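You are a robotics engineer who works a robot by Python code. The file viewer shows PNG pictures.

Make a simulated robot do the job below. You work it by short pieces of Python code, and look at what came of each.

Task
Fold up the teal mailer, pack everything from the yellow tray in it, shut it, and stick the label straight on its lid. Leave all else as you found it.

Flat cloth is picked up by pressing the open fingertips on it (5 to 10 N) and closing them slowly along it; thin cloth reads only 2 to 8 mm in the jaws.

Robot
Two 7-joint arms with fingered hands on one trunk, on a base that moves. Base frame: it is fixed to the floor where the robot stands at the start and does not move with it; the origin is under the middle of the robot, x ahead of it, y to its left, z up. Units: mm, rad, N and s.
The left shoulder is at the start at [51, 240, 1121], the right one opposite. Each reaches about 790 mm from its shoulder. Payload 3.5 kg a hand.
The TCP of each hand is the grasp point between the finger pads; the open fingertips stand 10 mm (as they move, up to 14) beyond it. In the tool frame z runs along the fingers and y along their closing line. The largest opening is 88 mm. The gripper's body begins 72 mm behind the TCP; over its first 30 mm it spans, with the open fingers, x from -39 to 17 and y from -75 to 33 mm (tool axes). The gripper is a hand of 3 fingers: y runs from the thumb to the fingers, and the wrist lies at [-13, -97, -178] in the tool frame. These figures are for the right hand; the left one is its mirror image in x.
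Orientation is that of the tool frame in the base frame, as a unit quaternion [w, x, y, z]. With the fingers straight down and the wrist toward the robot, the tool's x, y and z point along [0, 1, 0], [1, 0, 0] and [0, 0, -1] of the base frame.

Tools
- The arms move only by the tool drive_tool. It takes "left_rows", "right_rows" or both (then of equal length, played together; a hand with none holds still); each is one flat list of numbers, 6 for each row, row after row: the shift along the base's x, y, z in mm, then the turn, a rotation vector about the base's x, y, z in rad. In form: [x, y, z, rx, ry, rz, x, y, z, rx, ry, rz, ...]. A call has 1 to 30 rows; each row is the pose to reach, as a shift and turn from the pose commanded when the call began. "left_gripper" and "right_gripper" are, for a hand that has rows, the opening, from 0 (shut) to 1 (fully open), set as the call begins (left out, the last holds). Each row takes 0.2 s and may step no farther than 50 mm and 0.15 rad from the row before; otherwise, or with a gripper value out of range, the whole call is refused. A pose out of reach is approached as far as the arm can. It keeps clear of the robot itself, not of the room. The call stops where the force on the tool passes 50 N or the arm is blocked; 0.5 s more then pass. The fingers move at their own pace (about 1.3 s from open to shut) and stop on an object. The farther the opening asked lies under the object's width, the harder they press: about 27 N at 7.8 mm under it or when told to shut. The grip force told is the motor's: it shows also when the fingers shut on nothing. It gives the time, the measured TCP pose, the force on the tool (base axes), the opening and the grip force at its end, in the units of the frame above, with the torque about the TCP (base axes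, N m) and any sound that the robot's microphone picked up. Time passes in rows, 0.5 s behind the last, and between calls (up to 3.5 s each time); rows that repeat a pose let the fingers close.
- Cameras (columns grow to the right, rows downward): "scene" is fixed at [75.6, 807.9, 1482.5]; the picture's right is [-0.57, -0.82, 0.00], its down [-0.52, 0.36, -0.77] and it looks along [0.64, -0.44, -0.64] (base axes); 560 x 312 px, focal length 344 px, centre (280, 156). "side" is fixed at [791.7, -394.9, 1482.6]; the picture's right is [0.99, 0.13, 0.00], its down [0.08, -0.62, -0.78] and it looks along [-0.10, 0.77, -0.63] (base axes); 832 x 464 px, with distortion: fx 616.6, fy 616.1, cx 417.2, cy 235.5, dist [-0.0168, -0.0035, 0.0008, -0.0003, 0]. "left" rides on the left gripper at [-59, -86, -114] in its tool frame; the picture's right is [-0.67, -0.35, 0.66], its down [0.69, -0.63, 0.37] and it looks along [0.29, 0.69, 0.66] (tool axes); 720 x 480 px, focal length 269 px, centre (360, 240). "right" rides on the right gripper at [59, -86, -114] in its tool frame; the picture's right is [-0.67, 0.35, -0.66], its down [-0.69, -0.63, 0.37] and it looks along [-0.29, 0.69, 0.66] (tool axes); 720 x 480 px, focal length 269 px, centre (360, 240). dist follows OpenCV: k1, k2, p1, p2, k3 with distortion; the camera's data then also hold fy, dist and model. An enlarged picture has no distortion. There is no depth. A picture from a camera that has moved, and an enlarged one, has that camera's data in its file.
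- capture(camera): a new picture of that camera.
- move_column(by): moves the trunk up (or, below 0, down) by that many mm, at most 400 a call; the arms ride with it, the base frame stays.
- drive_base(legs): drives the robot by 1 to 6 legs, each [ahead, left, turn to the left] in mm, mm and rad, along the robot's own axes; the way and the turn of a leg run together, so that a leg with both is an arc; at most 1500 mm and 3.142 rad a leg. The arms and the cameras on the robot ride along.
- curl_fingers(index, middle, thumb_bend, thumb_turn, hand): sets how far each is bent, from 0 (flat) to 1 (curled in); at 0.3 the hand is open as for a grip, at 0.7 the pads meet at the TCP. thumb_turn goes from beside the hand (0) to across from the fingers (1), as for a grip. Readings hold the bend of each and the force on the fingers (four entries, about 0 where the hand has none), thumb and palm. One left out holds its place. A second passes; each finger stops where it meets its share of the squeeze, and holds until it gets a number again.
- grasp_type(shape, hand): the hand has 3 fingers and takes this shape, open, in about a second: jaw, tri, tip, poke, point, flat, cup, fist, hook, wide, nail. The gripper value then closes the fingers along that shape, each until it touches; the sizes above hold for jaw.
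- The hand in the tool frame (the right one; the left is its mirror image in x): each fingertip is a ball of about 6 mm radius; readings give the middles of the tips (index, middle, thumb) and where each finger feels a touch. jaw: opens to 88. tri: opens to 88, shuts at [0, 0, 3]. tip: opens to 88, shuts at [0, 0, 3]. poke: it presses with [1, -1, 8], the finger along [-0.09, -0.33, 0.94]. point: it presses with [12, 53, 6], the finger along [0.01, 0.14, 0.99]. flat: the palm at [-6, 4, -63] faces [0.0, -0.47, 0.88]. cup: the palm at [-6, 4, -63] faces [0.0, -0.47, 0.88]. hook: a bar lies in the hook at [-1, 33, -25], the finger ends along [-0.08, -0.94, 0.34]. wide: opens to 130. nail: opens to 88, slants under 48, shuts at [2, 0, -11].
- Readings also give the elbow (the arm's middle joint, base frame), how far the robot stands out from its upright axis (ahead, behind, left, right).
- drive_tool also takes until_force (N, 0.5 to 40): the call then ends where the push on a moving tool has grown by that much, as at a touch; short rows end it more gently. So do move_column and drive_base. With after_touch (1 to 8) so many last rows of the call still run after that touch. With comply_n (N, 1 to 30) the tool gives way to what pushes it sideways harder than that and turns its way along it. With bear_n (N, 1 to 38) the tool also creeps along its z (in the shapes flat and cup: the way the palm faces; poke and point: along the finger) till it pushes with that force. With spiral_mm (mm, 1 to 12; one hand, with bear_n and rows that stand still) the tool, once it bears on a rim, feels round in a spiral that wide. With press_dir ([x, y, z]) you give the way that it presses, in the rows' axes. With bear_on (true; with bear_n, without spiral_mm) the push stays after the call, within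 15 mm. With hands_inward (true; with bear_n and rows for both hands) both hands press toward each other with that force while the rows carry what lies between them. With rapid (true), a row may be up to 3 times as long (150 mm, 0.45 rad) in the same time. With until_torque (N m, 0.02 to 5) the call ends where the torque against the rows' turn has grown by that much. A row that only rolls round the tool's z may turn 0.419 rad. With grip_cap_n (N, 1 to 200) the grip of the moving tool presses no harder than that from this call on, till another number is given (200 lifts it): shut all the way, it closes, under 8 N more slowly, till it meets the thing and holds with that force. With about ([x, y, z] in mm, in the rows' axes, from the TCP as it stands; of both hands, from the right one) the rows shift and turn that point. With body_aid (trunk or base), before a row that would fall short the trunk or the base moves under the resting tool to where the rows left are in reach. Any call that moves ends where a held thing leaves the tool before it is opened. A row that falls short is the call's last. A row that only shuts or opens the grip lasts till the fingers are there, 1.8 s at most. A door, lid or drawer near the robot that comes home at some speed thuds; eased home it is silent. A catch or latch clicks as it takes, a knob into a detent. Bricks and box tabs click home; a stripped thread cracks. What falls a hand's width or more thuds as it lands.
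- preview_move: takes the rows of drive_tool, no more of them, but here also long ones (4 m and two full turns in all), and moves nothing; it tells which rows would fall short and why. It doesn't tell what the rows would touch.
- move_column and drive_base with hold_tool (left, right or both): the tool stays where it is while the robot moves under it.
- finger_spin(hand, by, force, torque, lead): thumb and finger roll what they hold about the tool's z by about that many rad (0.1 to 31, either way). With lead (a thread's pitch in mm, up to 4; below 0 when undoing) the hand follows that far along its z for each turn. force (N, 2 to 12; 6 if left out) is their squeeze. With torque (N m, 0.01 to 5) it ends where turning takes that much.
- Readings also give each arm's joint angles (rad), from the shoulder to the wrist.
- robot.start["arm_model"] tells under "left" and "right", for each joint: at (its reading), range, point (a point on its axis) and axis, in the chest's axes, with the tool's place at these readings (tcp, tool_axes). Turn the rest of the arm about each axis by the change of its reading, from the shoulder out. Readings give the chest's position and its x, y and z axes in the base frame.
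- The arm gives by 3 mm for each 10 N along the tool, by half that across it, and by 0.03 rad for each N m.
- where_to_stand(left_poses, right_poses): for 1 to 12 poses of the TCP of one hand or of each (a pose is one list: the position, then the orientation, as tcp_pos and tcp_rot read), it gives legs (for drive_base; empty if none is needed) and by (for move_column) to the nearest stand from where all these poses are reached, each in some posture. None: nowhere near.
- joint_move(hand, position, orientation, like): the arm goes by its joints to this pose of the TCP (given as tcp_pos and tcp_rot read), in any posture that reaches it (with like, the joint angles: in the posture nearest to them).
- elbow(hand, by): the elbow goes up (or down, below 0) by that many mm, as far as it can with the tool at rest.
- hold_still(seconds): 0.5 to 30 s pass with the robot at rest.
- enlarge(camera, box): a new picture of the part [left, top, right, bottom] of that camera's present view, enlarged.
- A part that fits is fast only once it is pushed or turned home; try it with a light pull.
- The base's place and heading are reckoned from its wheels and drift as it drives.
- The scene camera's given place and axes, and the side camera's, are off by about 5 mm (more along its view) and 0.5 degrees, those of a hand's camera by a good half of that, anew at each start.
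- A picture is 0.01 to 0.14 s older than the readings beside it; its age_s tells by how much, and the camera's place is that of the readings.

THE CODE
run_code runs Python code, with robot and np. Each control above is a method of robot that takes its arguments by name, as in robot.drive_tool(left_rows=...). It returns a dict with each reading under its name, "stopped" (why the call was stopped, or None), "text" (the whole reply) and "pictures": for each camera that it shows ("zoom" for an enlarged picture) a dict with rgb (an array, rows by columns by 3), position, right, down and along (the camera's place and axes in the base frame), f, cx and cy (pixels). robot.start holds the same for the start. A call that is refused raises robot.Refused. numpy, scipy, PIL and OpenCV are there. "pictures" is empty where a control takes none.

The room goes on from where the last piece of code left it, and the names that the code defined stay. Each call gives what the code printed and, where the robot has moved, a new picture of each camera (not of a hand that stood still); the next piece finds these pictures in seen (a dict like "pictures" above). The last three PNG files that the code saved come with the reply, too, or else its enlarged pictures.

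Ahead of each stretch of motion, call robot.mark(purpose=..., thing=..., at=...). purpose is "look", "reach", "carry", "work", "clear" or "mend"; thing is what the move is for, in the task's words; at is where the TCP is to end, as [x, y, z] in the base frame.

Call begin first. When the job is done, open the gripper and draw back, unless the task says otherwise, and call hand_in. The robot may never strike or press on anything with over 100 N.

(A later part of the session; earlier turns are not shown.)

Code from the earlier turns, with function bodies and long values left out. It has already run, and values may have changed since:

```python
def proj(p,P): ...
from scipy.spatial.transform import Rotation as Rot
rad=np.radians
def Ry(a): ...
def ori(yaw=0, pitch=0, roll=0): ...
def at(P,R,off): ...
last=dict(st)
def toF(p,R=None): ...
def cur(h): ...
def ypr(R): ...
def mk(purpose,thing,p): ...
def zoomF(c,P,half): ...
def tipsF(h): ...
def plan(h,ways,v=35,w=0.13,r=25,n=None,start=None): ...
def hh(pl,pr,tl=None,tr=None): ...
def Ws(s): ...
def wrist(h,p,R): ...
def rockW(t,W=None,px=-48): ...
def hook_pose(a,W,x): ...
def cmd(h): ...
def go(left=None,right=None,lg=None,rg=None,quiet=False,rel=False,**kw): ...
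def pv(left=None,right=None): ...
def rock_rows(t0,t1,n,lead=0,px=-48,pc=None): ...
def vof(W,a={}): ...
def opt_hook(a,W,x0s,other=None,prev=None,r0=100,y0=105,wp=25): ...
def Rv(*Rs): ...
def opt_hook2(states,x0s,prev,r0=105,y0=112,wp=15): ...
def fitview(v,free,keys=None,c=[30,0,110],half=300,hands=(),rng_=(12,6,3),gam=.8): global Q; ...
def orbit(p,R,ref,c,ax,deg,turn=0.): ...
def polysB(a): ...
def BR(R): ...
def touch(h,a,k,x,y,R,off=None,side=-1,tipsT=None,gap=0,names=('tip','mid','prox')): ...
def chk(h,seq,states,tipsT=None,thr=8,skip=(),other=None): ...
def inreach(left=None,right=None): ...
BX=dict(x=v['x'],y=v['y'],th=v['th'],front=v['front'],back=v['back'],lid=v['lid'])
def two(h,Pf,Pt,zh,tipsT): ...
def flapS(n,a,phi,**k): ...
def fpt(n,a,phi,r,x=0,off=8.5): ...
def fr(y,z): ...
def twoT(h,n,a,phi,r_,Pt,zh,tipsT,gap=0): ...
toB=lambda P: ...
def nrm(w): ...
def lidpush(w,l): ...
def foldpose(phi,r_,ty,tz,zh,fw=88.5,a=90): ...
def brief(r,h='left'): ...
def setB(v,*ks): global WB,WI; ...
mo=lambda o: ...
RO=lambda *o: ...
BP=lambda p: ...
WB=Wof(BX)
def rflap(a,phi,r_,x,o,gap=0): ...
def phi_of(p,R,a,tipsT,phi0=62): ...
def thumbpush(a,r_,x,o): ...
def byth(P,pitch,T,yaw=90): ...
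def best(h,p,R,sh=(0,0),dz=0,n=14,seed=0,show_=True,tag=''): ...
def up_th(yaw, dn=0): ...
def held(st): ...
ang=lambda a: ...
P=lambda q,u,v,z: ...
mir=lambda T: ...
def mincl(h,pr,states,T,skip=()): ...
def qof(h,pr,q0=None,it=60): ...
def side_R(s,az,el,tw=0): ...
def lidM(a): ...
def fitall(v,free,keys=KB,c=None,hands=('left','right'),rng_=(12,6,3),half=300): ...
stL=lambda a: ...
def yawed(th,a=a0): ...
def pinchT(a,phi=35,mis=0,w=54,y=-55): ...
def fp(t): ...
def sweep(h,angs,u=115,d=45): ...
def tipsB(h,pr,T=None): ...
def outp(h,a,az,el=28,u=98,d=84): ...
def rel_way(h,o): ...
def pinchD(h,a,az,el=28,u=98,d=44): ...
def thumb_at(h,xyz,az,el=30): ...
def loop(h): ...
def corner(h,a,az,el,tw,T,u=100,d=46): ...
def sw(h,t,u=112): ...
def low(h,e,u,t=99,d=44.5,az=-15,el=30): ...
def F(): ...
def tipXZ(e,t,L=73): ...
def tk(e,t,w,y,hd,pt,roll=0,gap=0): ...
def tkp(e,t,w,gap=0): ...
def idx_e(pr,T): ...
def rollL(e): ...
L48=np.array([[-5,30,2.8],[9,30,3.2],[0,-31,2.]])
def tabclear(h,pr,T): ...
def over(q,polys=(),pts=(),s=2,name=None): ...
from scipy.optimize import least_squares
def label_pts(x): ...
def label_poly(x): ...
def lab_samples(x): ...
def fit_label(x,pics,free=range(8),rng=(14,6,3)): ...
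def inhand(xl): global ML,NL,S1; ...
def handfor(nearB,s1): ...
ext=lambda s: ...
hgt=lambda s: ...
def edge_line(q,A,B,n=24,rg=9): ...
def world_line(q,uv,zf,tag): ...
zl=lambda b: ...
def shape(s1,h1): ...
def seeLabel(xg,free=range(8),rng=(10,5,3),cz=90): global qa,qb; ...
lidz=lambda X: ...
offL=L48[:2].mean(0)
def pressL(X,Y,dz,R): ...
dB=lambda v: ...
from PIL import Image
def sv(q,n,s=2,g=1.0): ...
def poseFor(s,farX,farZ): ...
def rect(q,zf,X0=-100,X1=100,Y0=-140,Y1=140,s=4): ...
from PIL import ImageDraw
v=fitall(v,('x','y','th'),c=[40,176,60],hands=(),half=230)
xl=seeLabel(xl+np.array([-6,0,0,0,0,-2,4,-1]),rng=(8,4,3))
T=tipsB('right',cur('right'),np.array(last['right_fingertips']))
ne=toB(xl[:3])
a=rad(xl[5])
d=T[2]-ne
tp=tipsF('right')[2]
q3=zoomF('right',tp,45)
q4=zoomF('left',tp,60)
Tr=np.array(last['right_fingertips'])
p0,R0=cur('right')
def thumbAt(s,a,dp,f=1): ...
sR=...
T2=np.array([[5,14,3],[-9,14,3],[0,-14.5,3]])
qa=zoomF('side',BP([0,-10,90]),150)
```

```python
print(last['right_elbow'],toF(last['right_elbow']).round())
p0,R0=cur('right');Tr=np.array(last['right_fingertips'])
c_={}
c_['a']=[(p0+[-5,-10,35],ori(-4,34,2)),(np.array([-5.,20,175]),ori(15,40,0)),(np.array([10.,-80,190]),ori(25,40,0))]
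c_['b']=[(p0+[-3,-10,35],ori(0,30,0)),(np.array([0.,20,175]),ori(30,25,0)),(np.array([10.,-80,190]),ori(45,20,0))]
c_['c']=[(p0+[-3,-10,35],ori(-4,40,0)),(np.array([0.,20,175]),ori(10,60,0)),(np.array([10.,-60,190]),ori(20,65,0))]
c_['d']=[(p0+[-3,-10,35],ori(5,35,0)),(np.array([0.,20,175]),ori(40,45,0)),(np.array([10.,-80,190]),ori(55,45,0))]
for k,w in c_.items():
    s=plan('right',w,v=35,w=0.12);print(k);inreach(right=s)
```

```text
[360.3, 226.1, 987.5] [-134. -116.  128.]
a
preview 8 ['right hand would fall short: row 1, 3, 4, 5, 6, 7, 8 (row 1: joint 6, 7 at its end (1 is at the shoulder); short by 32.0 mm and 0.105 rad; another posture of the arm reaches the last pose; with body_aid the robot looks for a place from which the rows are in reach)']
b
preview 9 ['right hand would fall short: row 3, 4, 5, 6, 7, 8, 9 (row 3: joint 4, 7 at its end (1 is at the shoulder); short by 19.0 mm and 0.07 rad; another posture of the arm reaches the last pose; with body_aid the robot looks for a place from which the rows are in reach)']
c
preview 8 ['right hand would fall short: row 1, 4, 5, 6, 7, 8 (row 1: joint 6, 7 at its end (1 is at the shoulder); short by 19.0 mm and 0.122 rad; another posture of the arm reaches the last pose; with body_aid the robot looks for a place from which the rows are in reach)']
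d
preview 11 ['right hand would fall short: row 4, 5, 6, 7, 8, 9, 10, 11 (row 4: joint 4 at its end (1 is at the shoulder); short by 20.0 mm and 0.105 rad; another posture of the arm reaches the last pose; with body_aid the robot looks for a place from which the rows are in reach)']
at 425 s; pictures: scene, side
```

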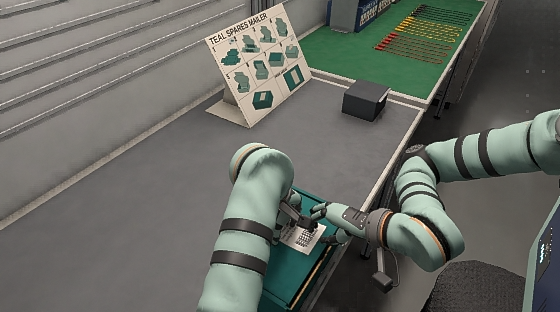

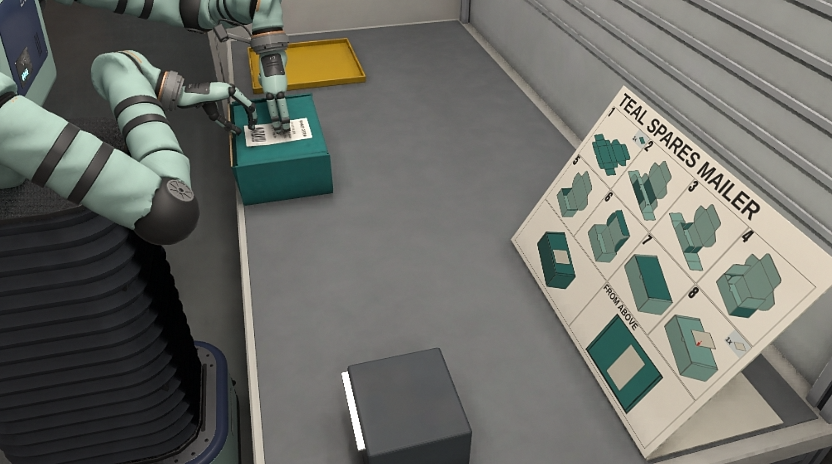

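```python
AM=robot.start['arm_model']['right']
def fkR(q):
    M=np.eye(4);pts=[]
    for qi,a0,pt,ax in zip(q,AM['at'],AM['point'],AM['axis']):
        pts.append((M@np.r_[pt,1])[:3]);Rj=Rot.from_rotvec(np.array(ax)/np.linalg.norm(ax)*(qi-a0)).as_matrix();J=np.eye(4);J[:3,:3]=Rj;J[:3,3]=pt-Rj@pt;M=M@J
    C=np.array(last['chest axes']).T;c0=np.array(last['chest position']);Fm=F()[:3,:3]
    p=toF(c0+C@(M@np.r_[AM['tcp'],1])[:3]);R=Fm.T@C@M[:3,:3]@np.array(AM['tool_axes']).T
    return p,Rot.from_matrix(R).as_matrix(),[toF(c0+C@a) for a in pts]
q0=np.array(last['right_joint angles']);p,R,pts=fkR(q0);print(p.round(1),ypr(R),cur('right')[0].round(1),np.round(pts[3]))
lim=np.array(AM['range'])
def ikFree(pt,qs,wq=1.0):
    def res(q):
        p,R,pts=fkR(q);m=np.minimum(q-lim[:,0],lim[:,1]-q)
        return np.r_[(p-pt)*0.3,(q-qs)*wq,3*np.maximum(0.35-m,0),0.05*max(0,120-pts[3][2])]
    return least_squares(res,np.clip(qs,lim[:,0]+.01,lim[:,1]-.01)).x
qs=q0;out=[]
for pt in [p0+[-2,-6,22],p0+[0,-30,48],p0+[4,-65,65],p0+[10,-100,75],p0+[18,-135,80],p0+[26,-170,85],p0+[35,-205,88]]:
    qs=ikFree(pt,qs,6);p,R,pts=fkR(qs);out.append((pt,R));print(p.round(),ypr(R),qs.round(2),np.round(pts[3]))
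```

```text
[-17.7 150.3 102.7] [-6.8 27.8  2.8] [-17.  153.2 100.8] [-132. -116.  126.]
[-19. 147. 123.] [-5.8 32.   6.4] [ 0.88  0.38 -1.23  2.34  1.5   2.79 -2.95] [-134. -123.  125.]
[-17. 123. 149.] [-5.9 37.6  9.8] [ 0.85  0.45 -1.21  2.44  1.46  2.72 -2.9 ] [-141. -145.  126.]
[-13.  88. 166.] [-8.1 42.6 11.4] [ 0.8   0.54 -1.18  2.51  1.41  2.67 -2.87] [-152. -174.  128.]
[ -7.  53. 176.] [-11.4  47.   11.5] [ 0.76  0.63 -1.16  2.54  1.36  2.62 -2.83] [-165. -199.  130.]
[  1.  18. 181.] [-15.6  51.   10.5] [ 0.71  0.7  -1.13  2.54  1.31  2.59 -2.8 ] [-178. -222.  134.]
[  9. -17. 186.] [-20.2  55.2   8.9] [ 0.68  0.78 -1.1   2.53  1.26  2.56 -2.78] [-191. -242.  141.]
[ 18. -52. 189.] [-25.1  59.3   6.8] [ 0.65  0.85 -1.07  2.49  1.23  2.55 -2.76] [-202. -260.  149.]
at 425 s; pictures: none, as the robot has not moved
```

```python
def ikFree(pt,qs,wq=1.0):
    def res(q):
        p,R,pts=fkR(q);m=np.minimum(q-lim[:,0],lim[:,1]-q)
        return np.r_[(p-pt)*0.3,(q-qs)*wq,9*np.maximum(0.35-m,0),0.05*max(0,130-pts[3][2])]
    return least_squares(res,np.clip(qs,lim[:,0]+.01,lim[:,1]-.01)).x
qs=q0;out=[]
for pt in [(-18,146,114),(-16,122,127),(-10,90,137),(3,57,145),(22,26,152),(43,-3,158),(65,-32,163),(85,-60,168)]:
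    pt=np.array(pt,float);qs=ikFree(pt+[0,-3,2],qs,6);p,R,pts=fkR(qs);out.append((pt,R));print(p.round(),ypr(R),qs.round(2),np.round(pts[3]))
sR=out;print(max(np.linalg.norm(Rot.from_matrix(b[1]@a[1].T).as_rotvec()) for a,b in zip([cur('right')]+sR[:-1],sR)))
chk('right',sR,[BX]*len(sR),Tr,thr=15)
inreach(right=sR)
```

```text
[-17. 143. 116.] [-4.6 39.   6.6] [ 0.86  0.42 -1.33  2.33  1.48  2.63 -2.77] [-141. -134.  122.]
[-15. 119. 129.] [-4.4 48.2  6.8] [ 0.83  0.5  -1.39  2.36  1.36  2.54 -2.7 ] [-149. -159.  124.]
[ -9.  87. 139.] [-6.7 57.9  4.4] [ 0.79  0.58 -1.43  2.35  1.19  2.48 -2.67] [-161. -184.  125.]
[  3.  54. 147.] [-11.4  67.1   0.5] [ 0.76  0.65 -1.43  2.29  1.06  2.44 -2.66] [-171. -204.  128.]
[ 22.  23. 154.] [-17.   73.5  -2.5] [ 0.75  0.7  -1.4   2.22  1.    2.42 -2.66] [-174. -219.  136.]
[ 43.  -6. 160.] [-22.   76.6  -4.3] [ 0.77  0.76 -1.36  2.17  1.01  2.43 -2.65] [-173. -231.  148.]
[ 65. -35. 165.] [-27.3  78.8  -5.9] [ 0.79  0.8  -1.32  2.11  1.03  2.45 -2.65] [-170. -240.  160.]
[ 85. -63. 170.] [-32.4  80.6  -7.2] [ 0.82  0.83 -1.3   2.04  1.06  2.46 -2.65] [-166. -247.  171.]
0.2104491062830285
0 [-18. 146. 114.] [-4.6 39.   6.6] {} (25, 'prox0', 'mid1')
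1 [-16. 122. 127.] [-4.4 48.2  6.8] {} (30, 'prox0', 'tip0')
2 [-10.  90. 137.] [-6.7 57.9  4.4] {} 
3 [  3.  57. 145.] [-11.4  67.1   0.5] {} 
4 [ 22.  26. 152.] [-17.   73.5  -2.5] {} 
5 [ 43.  -3. 158.] [-22.   76.6  -4.3] {'front:cam': 5.2} 
6 [ 65. -32. 163.] [-27.3  78.8  -5.9] {'front:cam': -18.0, 'lid:cam': -11.8, 'tuck:cam': -11.8, 'dustR:cam': 1.7, 'brR:cam': 2.1} 
7 [ 85. -60. 168.] [-32.4  80.6  -7.2] {'lid:cam': -17.7, 'dustR:cam': -16.8, 'brR:cam': -16.6, 'inR:cam': -16.6, 'outR:cam': -12.1} 
preview 8 ['every row is in reach']
at 425 s; pictures: scene, side
```

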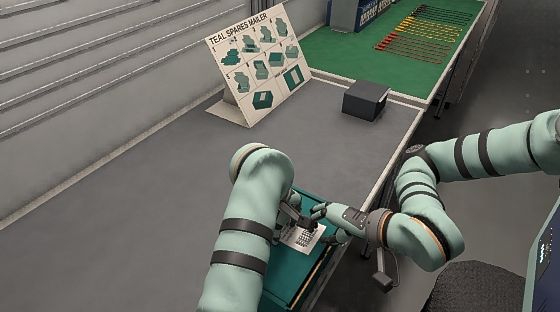

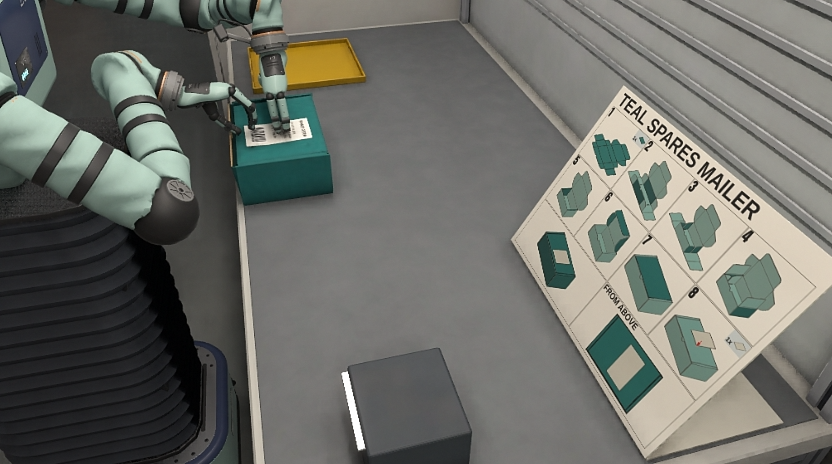

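```python
A_=lambda *a:np.array(a,float)
c_={'a':[(A_(-17,143,120),ori(-4,36,6)),(A_(-10,100,142),ori(-6,44,8)),(A_(20,40,165),ori(-10,48,8)),(A_(90,-50,200),ori(-10,50,5))],
    'b':[(A_(-17,143,120),ori(-2,36,6)),(A_(-8,100,142),ori(0,42,8)),(A_(30,40,165),ori(0,45,8)),(A_(110,-60,200),ori(5,45,5))]}
S_={}
for k,w in c_.items():
    s=plan('right',w,v=35,w=0.11,r=20);S_[k]=s;print(k);inreach(right=s);chk('right',s,[BX]*len(s),Tr,thr=25)
```

```text
a
preview 9 ['every row is in reach']
0 [-17. 147. 113.] [-5.1 32.8  4.8] {'lid:ttip': 18.4, 'front:ttip': 18.6, 'tuck:ttip': 18.7, 'front:thumb': 21.5} (22, 'prox0', 'mid1')
1 [-15. 130. 126.] [-4.7 38.3  6.5] {} (25, 'prox0', 'mid0')
2 [ -9. 102. 140.] [-6.  43.2  7.7] {} (35, 'prox0', 'tip0')
3 [  3.  75. 152.] [-7.7 45.7  8. ] {} 
4 [ 16.  48. 162.] [-9.4 47.4  7.9] {} 
5 [ 34.  23. 172.] [-10.   48.4   7.4] {} 
6 [ 52.  -2. 181.] [-10.   48.9   6.6] {} 
7 [ 71. -26. 191.] [-10.   49.5   5.8] {} 
8 [ 90. -50. 200.] [-10.  50.   5.] {} 
b
preview 9 ['every row is in reach']
0 [-17. 147. 113.] [-3.9 32.8  4.8] {'lid:ttip': 18.4, 'front:ttip': 18.5, 'tuck:ttip': 18.6, 'front:thumb': 21.4} (22, 'prox0', 'mid1')
1 [-14. 128. 128.] [-1.3 38.1  6.7] {} (24, 'prox0', 'mid0')
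2 [ -5.  98. 142.] [-0.2 41.8  7.9] {} (35, 'prox0', 'tip0')
3 [ 11.  70. 153.] [-0.  43.5  8. ] {} 
4 [ 29.  43. 164.] [ 0.1 44.7  7.9] {} 
5 [ 48.  17. 173.] [ 1.2 45.   7.3] {} 
6 [ 69.  -9. 182.] [ 2.4 45.   6.5] {} 
7 [ 89. -34. 191.] [ 3.7 45.   5.8] {} 
8 [110. -60. 200.] [ 5. 45.  5.] {}
at 425 s; pictures: scene, side
```

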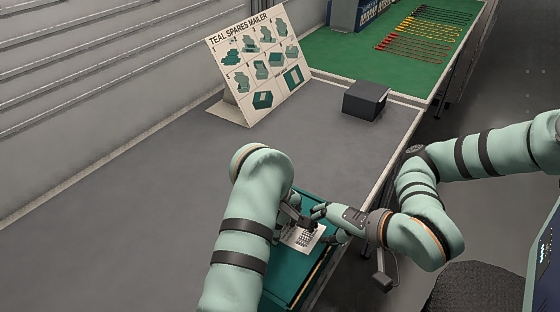

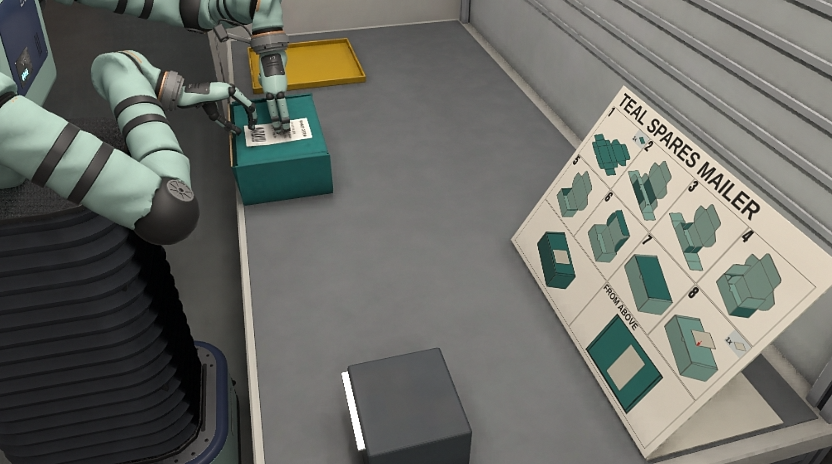

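```python
cl=cmd('left');print('cmd-cur',(cl[0]-cur('left')[0]).round(1),'cmd dz',(toB(cl[0]+cl[1]@offL)[2]-lidz(7)-6).round(1))
w=[(A_(-17,143,120),ori(-2,36,6)),(A_(-8,100,142),ori(0,42,8)),(A_(30,40,165),ori(0,45,8)),(A_(95,-60,195),ori(3,45,5)),(A_(120,-170,205),ori(3,42,0))]
sR=plan('right',w,v=35,w=0.11,r=20);inreach(right=sR);print(len(sR))
chk('right',sR[3:],[BX]*len(sR),np.array([[5,49,2],[-9,50,3],[0,-50,1.]]),thr=25)
R1=BR(ori(-85,-12,0.5))
hop=[pressL(7,-21,5,R1),pressL(2,-21,12,R1),pressL(-12,-20,16,R1),pressL(-28,-20,15,R1),pressL(-38,-19,10,R1),pressL(-40,-19,5,R1)]
print([hh(a,b,L48,np.array([[5,49,2],[-9,50,3],[0,-50,1.]])) for a,b in zip(hop,sR[4:])])
inreach(left=hop)
```

```text
cmd-cur [-0.   1.1 -5.3] cmd dz -4.4
preview 12 ['every row is in reach']
12
0 [ 11.  70. 153.] [-0.  43.5  8. ] {} 
1 [ 28.  43. 164.] [ 0.1 44.7  7.9] {} 
2 [ 46.  15. 173.] [ 0.8 45.   7.2] {} 
3 [ 64. -13. 181.] [ 1.6 45.   6.4] {} 
4 [ 82. -41. 189.] [ 2.4 45.   5.6] {} 
5 [ 97. -71. 196.] [ 3.  44.7  4.5] {} 
6 [ 105. -104.  199.] [ 3.  43.8  3. ] {} 
7 [ 112. -137.  202.] [ 3.  42.9  1.5] {} 
8 [ 120. -170.  205.] [ 3. 42.  0.] {} 
[(84, 'prox0', 'ttip'), (102, 'prox1', 'ttip'), (125, 'palm', 'cam'), (130, 'palm', 'cam'), (152, 'palm', 'cam'), (182, 'palm', 'cam')]
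preview 6 ['every row is in reach']
at 425 s; pictures: scene, side
```

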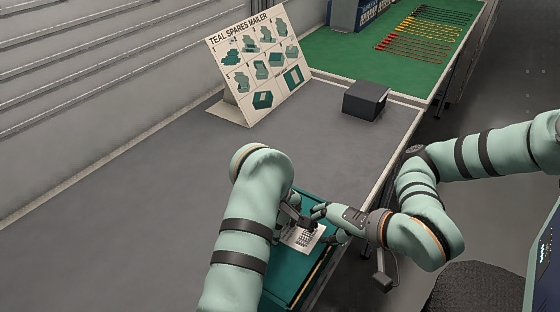

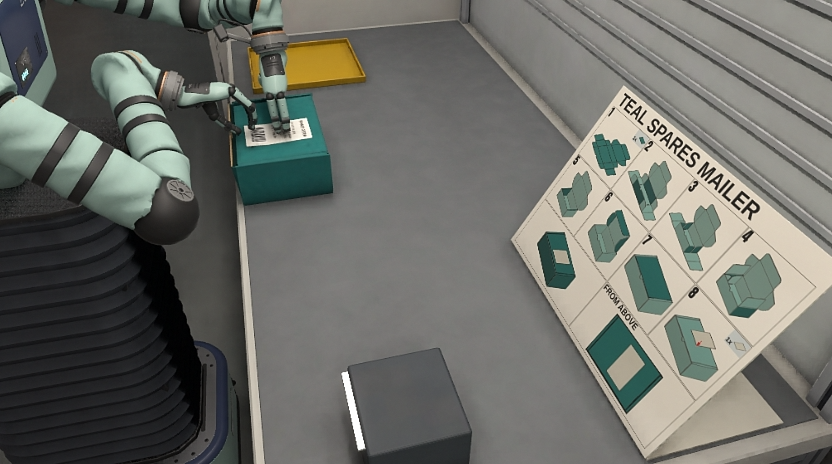

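```python
mk('clear','label',sR[-1][0]);r=go(right=sR[:4],quiet=True)
if not r['stopped']:
    mk('reach','label on the lid',hop[-1][0]);r=go(left=hop,right=sR[4:],rg=1.0)
if not r['stopped']:
    mk('work','label on the lid',pressL(-40,-19,1,R1)[0]);r=go(left=[pressL(-40,-19,2,R1)]*5,bear_n=11,press_dir=[0,0,-1])
print(tipsB('left',cur('left'),np.array(last['left_fingertips'])).round(1))
qa=zoomF('side',BP([0,-10,90]),150);sv(qa,'a.png',1.8)
```

```text
rows 4 ['left_touch: [[-7.4, 31.0, 10.1], [8.9, 30.6, 10.0], -]']
rows 8 []
t 428.9 stopped: None {}
  left tcp [ -2.1 182.   97.3] ypr [-85.6 -12.4   0.4] F [-0.2 -0.7 -0.6] w 48.9 gf 0.0 ff [0.1, 0.0, 0.0, 0.0, 0.1, 0.0] q [ 1.08  0.57 -0.84  1.91  1.81 -1.81  0.43]
     tips [[(-4.3), (153.7), (87.2)], [(9.1), (154.4), (87.4)], [(-4.8), (212.2), (102.0)]]
  right tcp [ 119.4 -168.7  204.1] ypr [ 3.  42.   0.1] F [-0.7 -0.2  0.1] w 83.0 gf 0.1 ff [0.0, 0.0, 0.1, 0.1, 0.0, 0.1] q [ 0.6   1.64 -0.71  2.22  2.86  0.81 -1.61]
     tips [[(156.6), (-161.6), (235.3)], [(159.5), (-176.8), (234.3)], [(82.7), (-169.7), (170.0)]]
rows 5 ['left_mean force: [0.99, -0.95, 12.57]', 'left_touch: [[-6.6, 31.0, 10.4], [12.3, 28.8, 10.2], -]', 'right_mean force: [-0.24, -0.01, 0.36]']
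t 430.3 stopped: None {}
  left tcp [ -3.  180.7  94. ] ypr [-85.5 -11.6   0.3] F [-0.7 -0.4 12.5] w 48.0 gf 0.1 ff [9.8, 3.4, 0.1, 0.1, 0.0, 0.0] q [ 1.06  0.57 -0.83  1.91  1.8  -1.79  0.41]
     tips [[(-6.2), (152.9), (85.8)], [(7.5), (154.0), (85.1)], [(-5.8), (212.0), (96.8)]]
  right tcp [ 119.  -168.7  204.1] ypr [ 3.  42.   0.1] F [-0.1  0.8  0.7] w 83.0 gf 0.1 ff [0.1, 0.1, 0.0, 0.0, 0.0, 0.0] q [ 0.6   1.64 -0.71  2.21  2.86  0.81 -1.62]
     tips [[(156.2), (-161.6), (235.3)], [(159.1), (-176.8), (234.3)], [(82.3), (-169.8), (170.0)]]
[[-46.9 -19.7  85.8]
 [-33.2 -18.5  85.1]
 [-47.   39.4  96.8]]
at 430 s; pictures: scene, right, left, side, a.png
```

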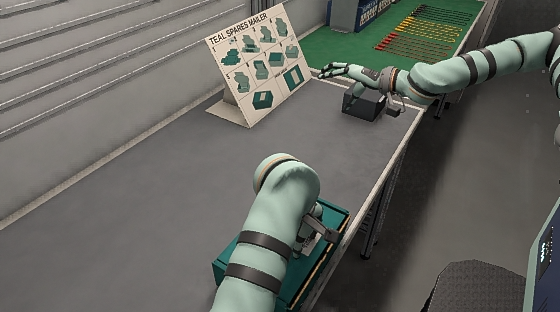

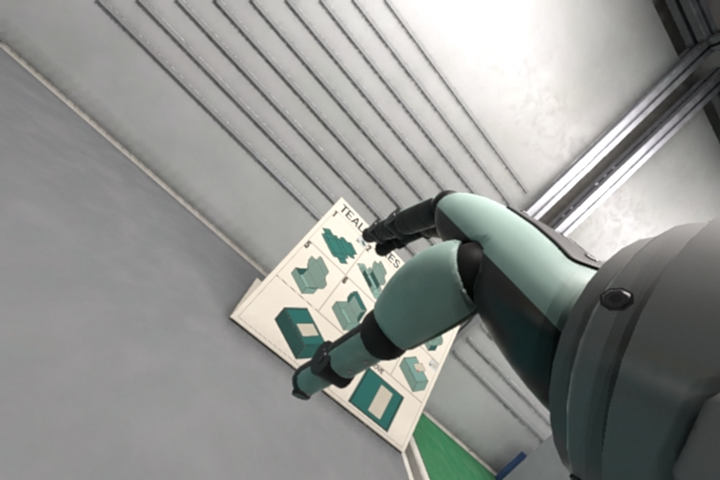

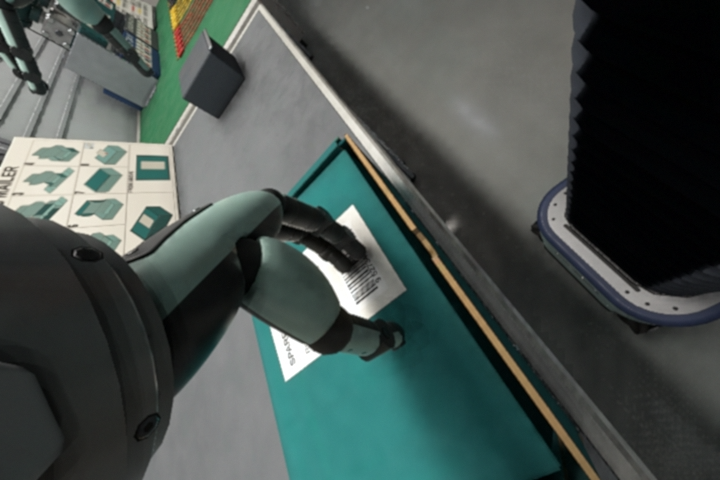

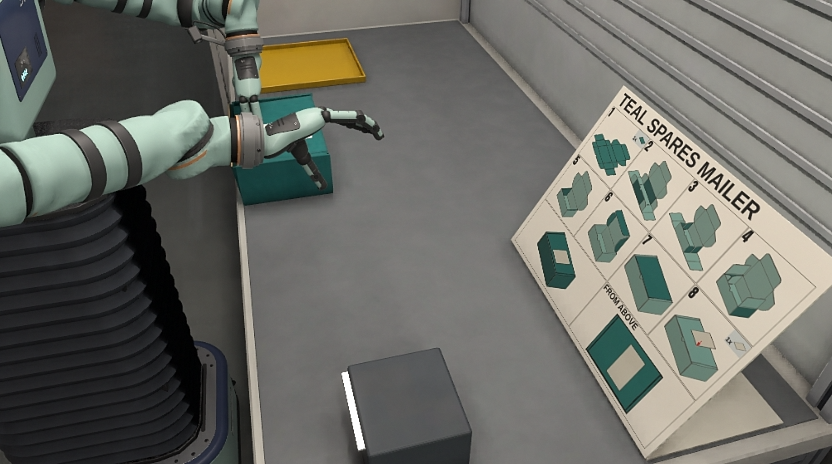

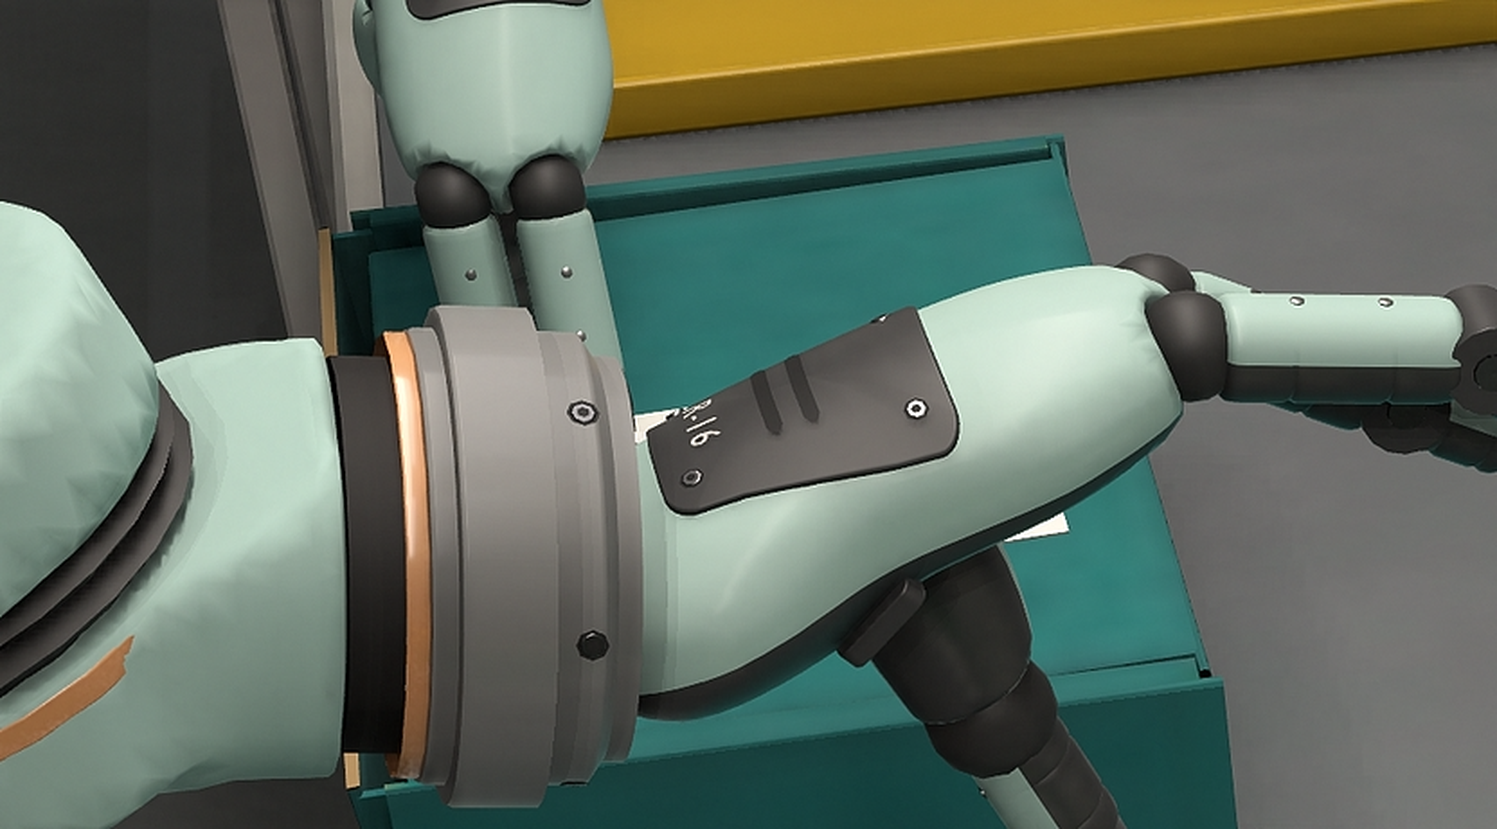

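```python
hop=[pressL(-40,-19,6,R1),pressL(-30,-19,14,R1),pressL(-2,-18,18,R1),pressL(26,-18,15,R1),pressL(39,-18,10,R1),pressL(40,-18,5,R1)]
mk('reach','label on the lid',hop[-1][0]);r=go(left=hop,quiet=True)
if not r['stopped']:
    mk('work','label on the lid',pressL(40,-18,1,R1)[0]);r=go(left=[pressL(40,-18,2,R1)]*5,bear_n=11,press_dir=[0,0,-1])
print(tipsB('left',cur('left'),np.array(last['left_fingertips'])).round(1))
pl,Rl=cur('left')
TO=np.array([[-5,49,2],[9,50,3],[0,-50,1.]])
for w in ([(pl+[0,5,35],R1),(A_(70,300,200),ori(-75,5,0)),(A_(60,430,230),ori(-70,15,0))],):
    sL=plan('left',w,v=35,w=0.11,r=25);inreach(left=sL);chk('left',sL,[BX]*len(sL),TO,thr=15)
```

```text
rows 6 []
rows 5 ['left_mean force: [0.45, -0.78, 11.32]', 'left_touch: [[-8.4, 31.0, 9.2], [11.0, 29.2, 9.5], -]', 'right_mean force: [-0.14, -0.05, -0.01]']
t 433.5 stopped: None {}
  left tcp [ 77.4 181.8  96. ] ypr [-85.6 -11.8   0.6] F [-1.  -1.3 10.7] w 47.8 gf 0.1 ff [4.3, 6.3, 0.0, 0.0, 0.0, 0.0] q [ 1.14  0.49 -0.77  1.56  1.83 -1.79  0.16]
     tips [[(74.9), (153.1), (86.6)], [(89.0), (154.6), (87.7)], [(74.6), (213.0), (98.9)]]
  right tcp [ 118.9 -168.7  204.2] ypr [ 3.  42.   0.1] F [-0.9  0.2 -0.5] w 83.0 gf 0.1 ff [0.0, 0.0, 0.0, 0.0, 0.0, 0.0] q [ 0.6   1.64 -0.71  2.21  2.86  0.81 -1.62]
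     tips [[(156.1), (-161.6), (235.4)], [(159.0), (-176.7), (234.4)], [(82.2), (-169.7), (170.1)]]
[[ 34.2 -18.8  86.6]
 [ 48.2 -17.2  87.7]
 [ 33.4  41.1  98.9]]
preview 9 ['every row is in reach']
0 [ 77. 190. 128.] [-85.1 -11.4   0.5] {} 
1 [ 76. 215. 148.] [-82.8  -7.7   0.7] {} 
2 [ 74. 244. 166.] [-80.2  -3.4   0.6] {} 
3 [ 72. 272. 183.] [-77.6   0.8   0.4] {} 
4 [ 70. 301. 198.] [-75.2   4.7   0.1] {} 
5 [ 67. 333. 208.] [-73.7   7.6   0.1] {} 
6 [ 65. 365. 215.] [-72.5  10.    0.1] {} 
7 [ 62. 398. 223.] [-71.2  12.5   0.1] {} 
8 [ 60. 430. 230.] [-70.  15.   0.] {}
at 433 s; pictures: scene, left, side
```

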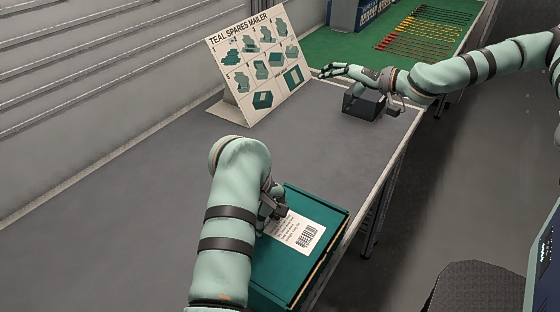

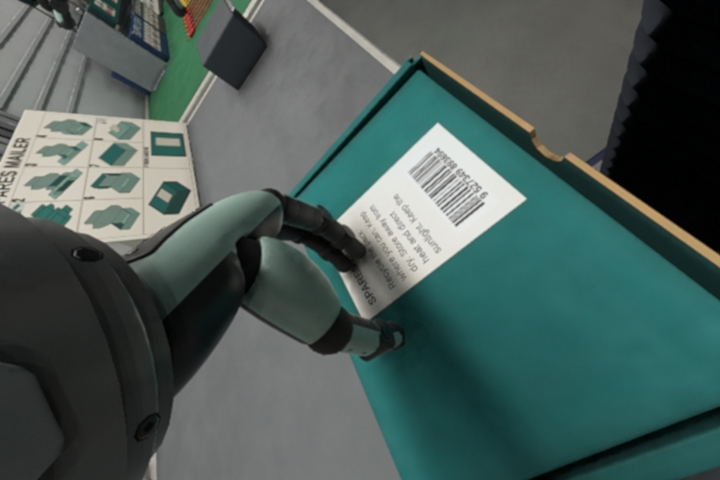

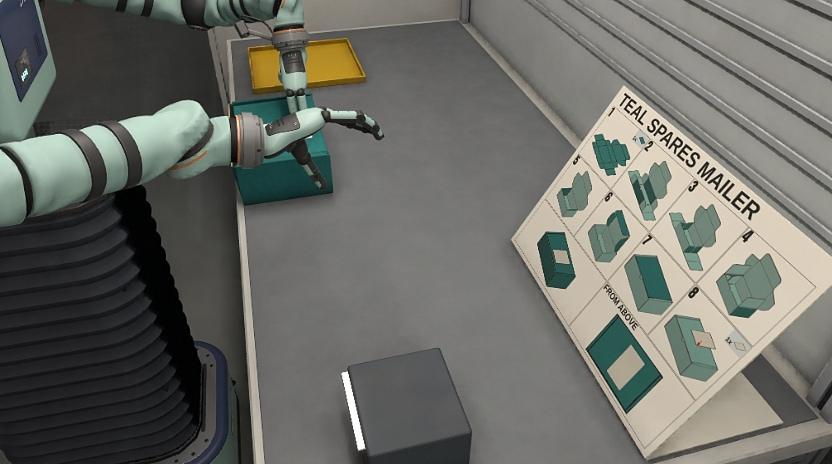

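```python
sL=[(pl+[0,1,14],R1)]+sL
mk('clear','teal mailer',sL[-1][0]);r=go(left=sL,lg=1.0)
qb=zoomF('scene',BP([0,0,70]),200);sv(qb,'a.png',3)
ql=zoomF('left',BP([0,0,70]),190);sv(ql,'b.png',2,0.8)
```

```text
rows 10 []
t 436.0 stopped: None {}
  left tcp [ 61.1 431.6 230.8] ypr [-70.1  14.6  -0.2] F [1.2 0.6 0.3] w 80.8 gf 0.1 ff [0.0, 0.0, 0.0, 0.1, 0.0, 0.0] q [ 0.66  1.11 -0.04  1.82  2.36 -1.68 -0.08]
     tips [[(72.9), (384.5), (242.0)], [(87.0), (388.4), (241.3)], [(44.7), (476.7), (216.7)]]
  right tcp [ 119.  -165.2  204.1] ypr [ 3.1 42.1  0.2] F [ 0.3 -0.7  0.5] w 83.0 gf 0.0 ff [0.0, 0.0, 0.1, 0.0, 0.0, 0.0] q [ 0.6   1.65 -0.71  2.22  2.86  0.81 -1.61]
     tips [[(156.2), (-158.0), (235.4)], [(159.1), (-173.2), (234.4)], [(82.4), (-166.3), (169.9)]]
at 438 s; pictures: scene, left, side, a.png, b.png
```

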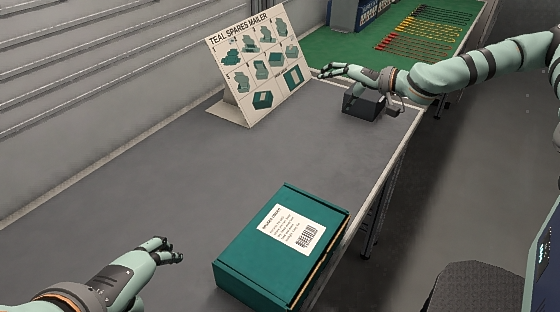

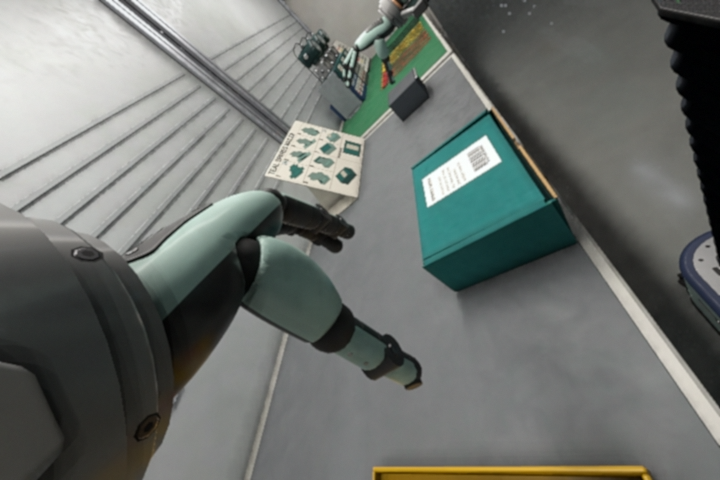

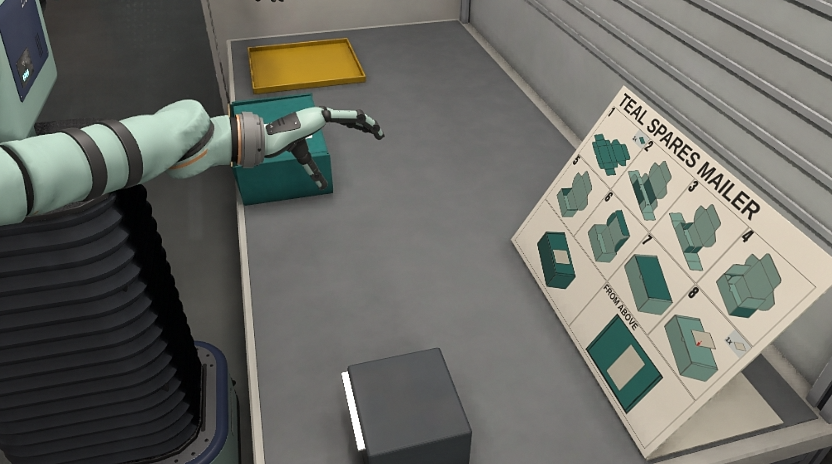

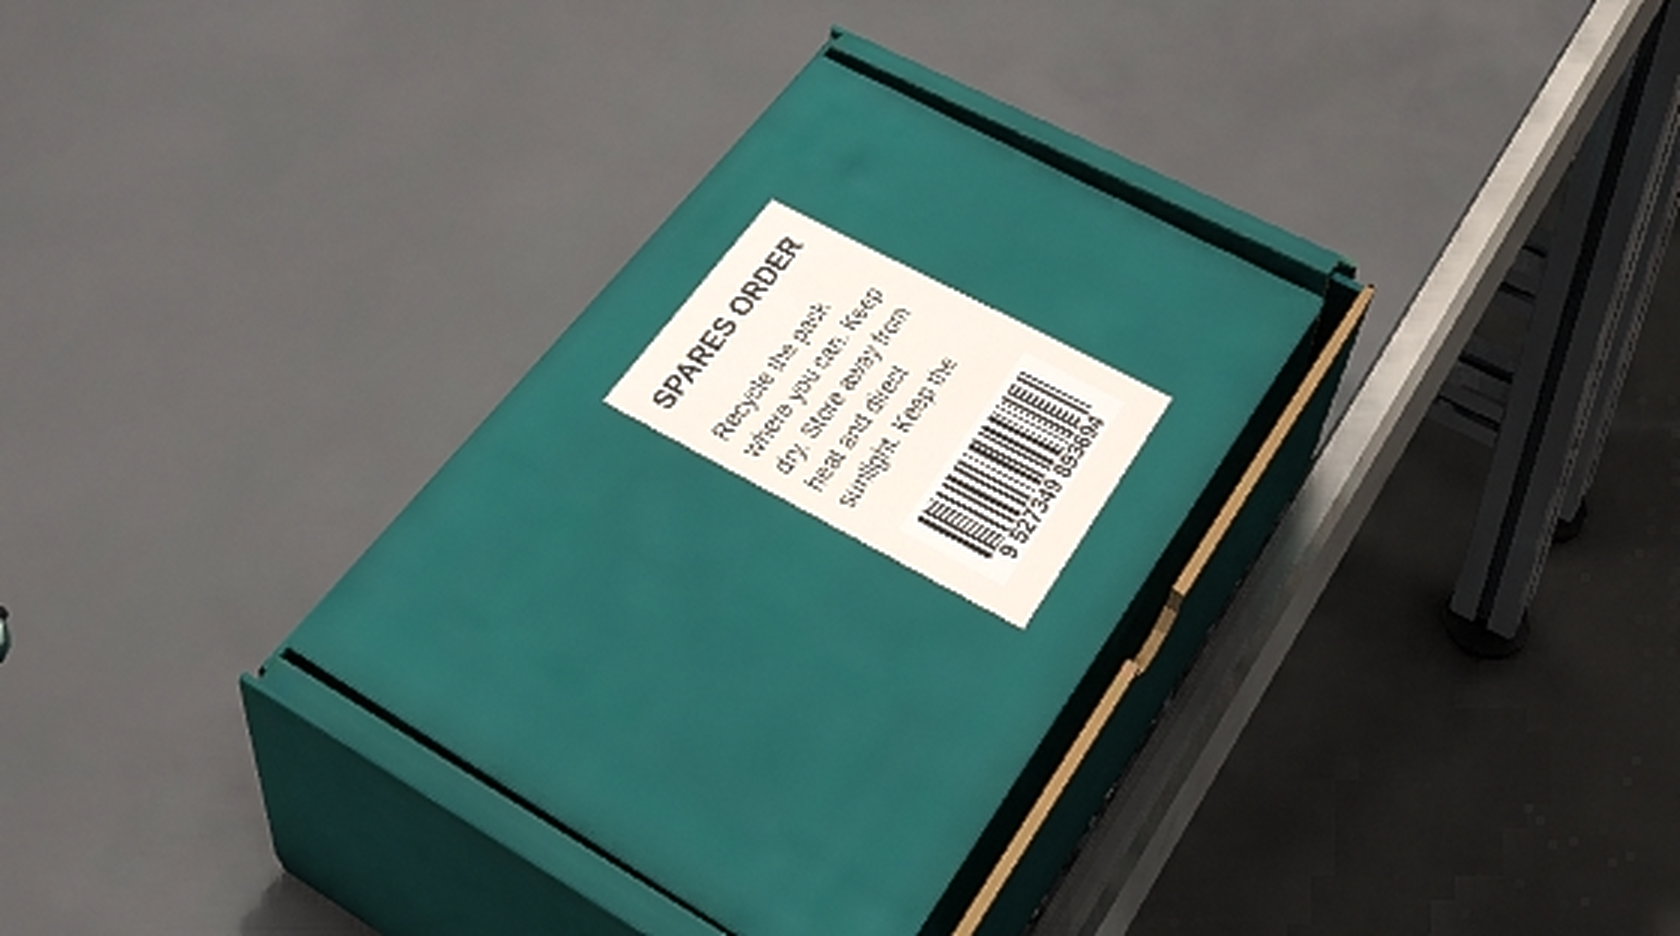

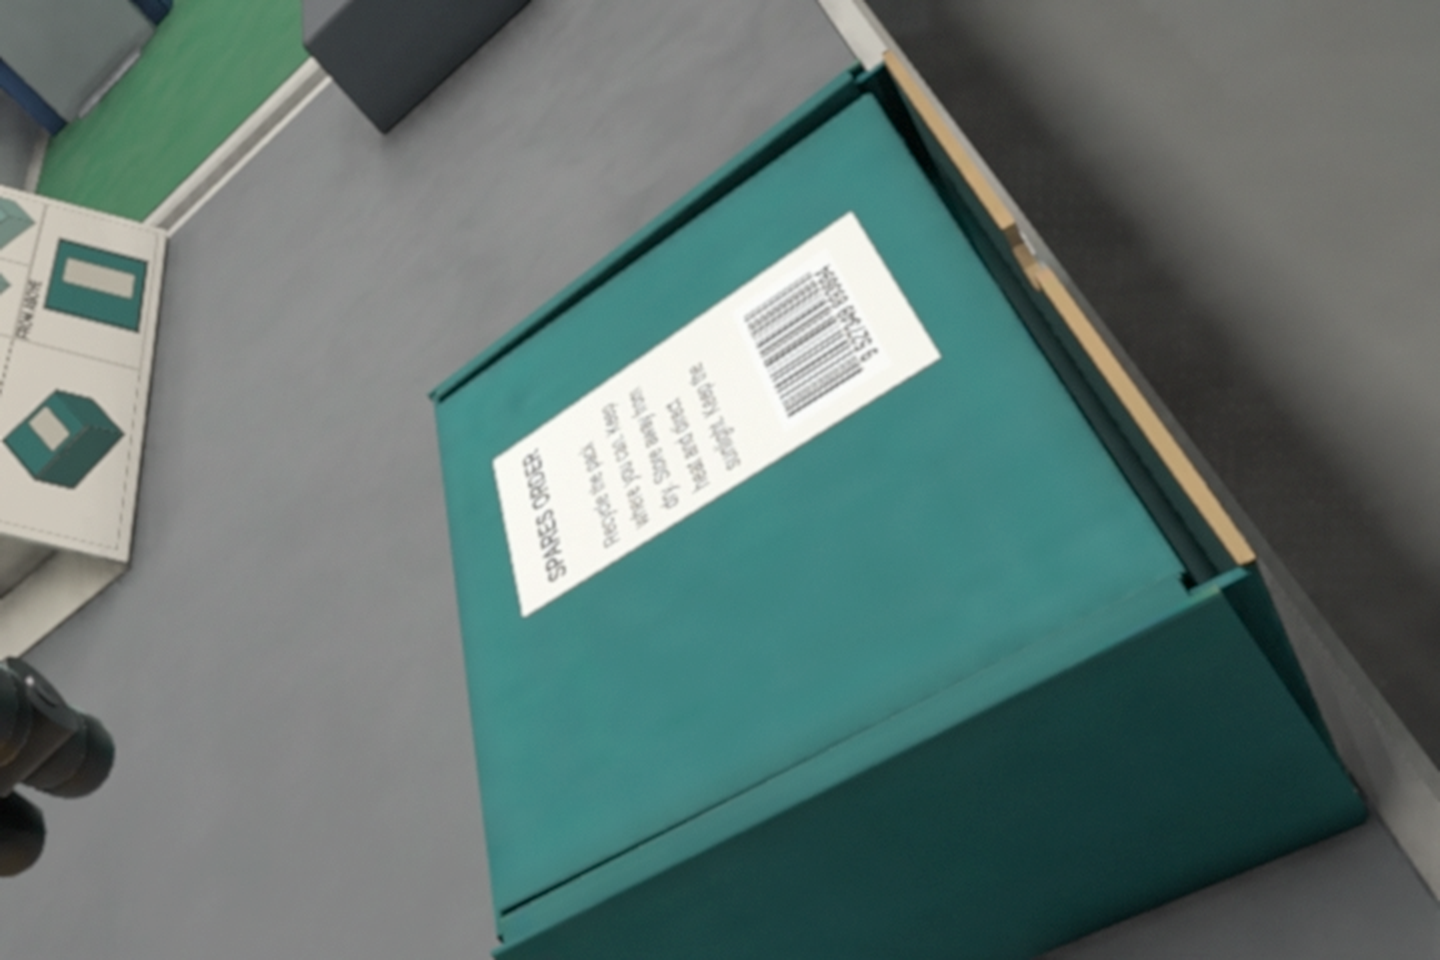

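```python
im=rect(qb,lambda X:lidz(X)+0.3)
I=Image.fromarray(im);d=ImageDraw.Draw(I)
for X in(-76,-57.6,57,77): d.line([(0,(100-X)*4),(1120,(100-X)*4)],fill=(255,0,0))
for Y in(-110,-58.3,18.3,110): d.line([((140-Y)*4,0),((140-Y)*4,800)],fill=(255,0,0))
I.save('a.png')
zf=lambda p:lidz(p[0])+0.3
def ln(q,a,b,tag,rg=5):
    A,B=[proj(q,BP([x,y,lidz(x)+.3])) for x,y in(a,b)];world_line(q,edge_line(q,A,B,rg=rg),zf,tag)
ln(qb,(76,-95),(76,95),'lid back');ln(qb,(-75,-95),(-75,60),'lid front',3)
ln(qb,(56,-52),(56,14),'label far');ln(qb,(-58,-52),(-58,14),'label near');ln(qb,(-52,19),(50,21),'label left');ln(qb,(-52,-58),(50,-56),'label right')
s0_=robot.start['pictures'];now={c:robot.capture(camera=c)['pictures'][c]['rgb'] for c in('side','scene')}
Image.fromarray(np.vstack([s0_['side']['rgb'],now['side']])).save('b.png')
Image.fromarray(np.vstack([s0_['scene']['rgb'],now['scene']])).resize((1120,1248),Image.LANCZOS).save('c.png')
```

```text
lid back offset 75.6 yaw -0.27 rms 0.06
lid front offset -76.1 yaw -0.29 rms 0.04
label far offset 56.0 yaw 0.76 rms 0.05
label near offset -58.9 yaw 0.73 rms 0.05
label left offset 19.7 yaw 0.49 rms 0.07
label right offset -56.6 yaw 0.43 rms 0.07
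at 441 s; pictures: a.png, b.png, c.png
```

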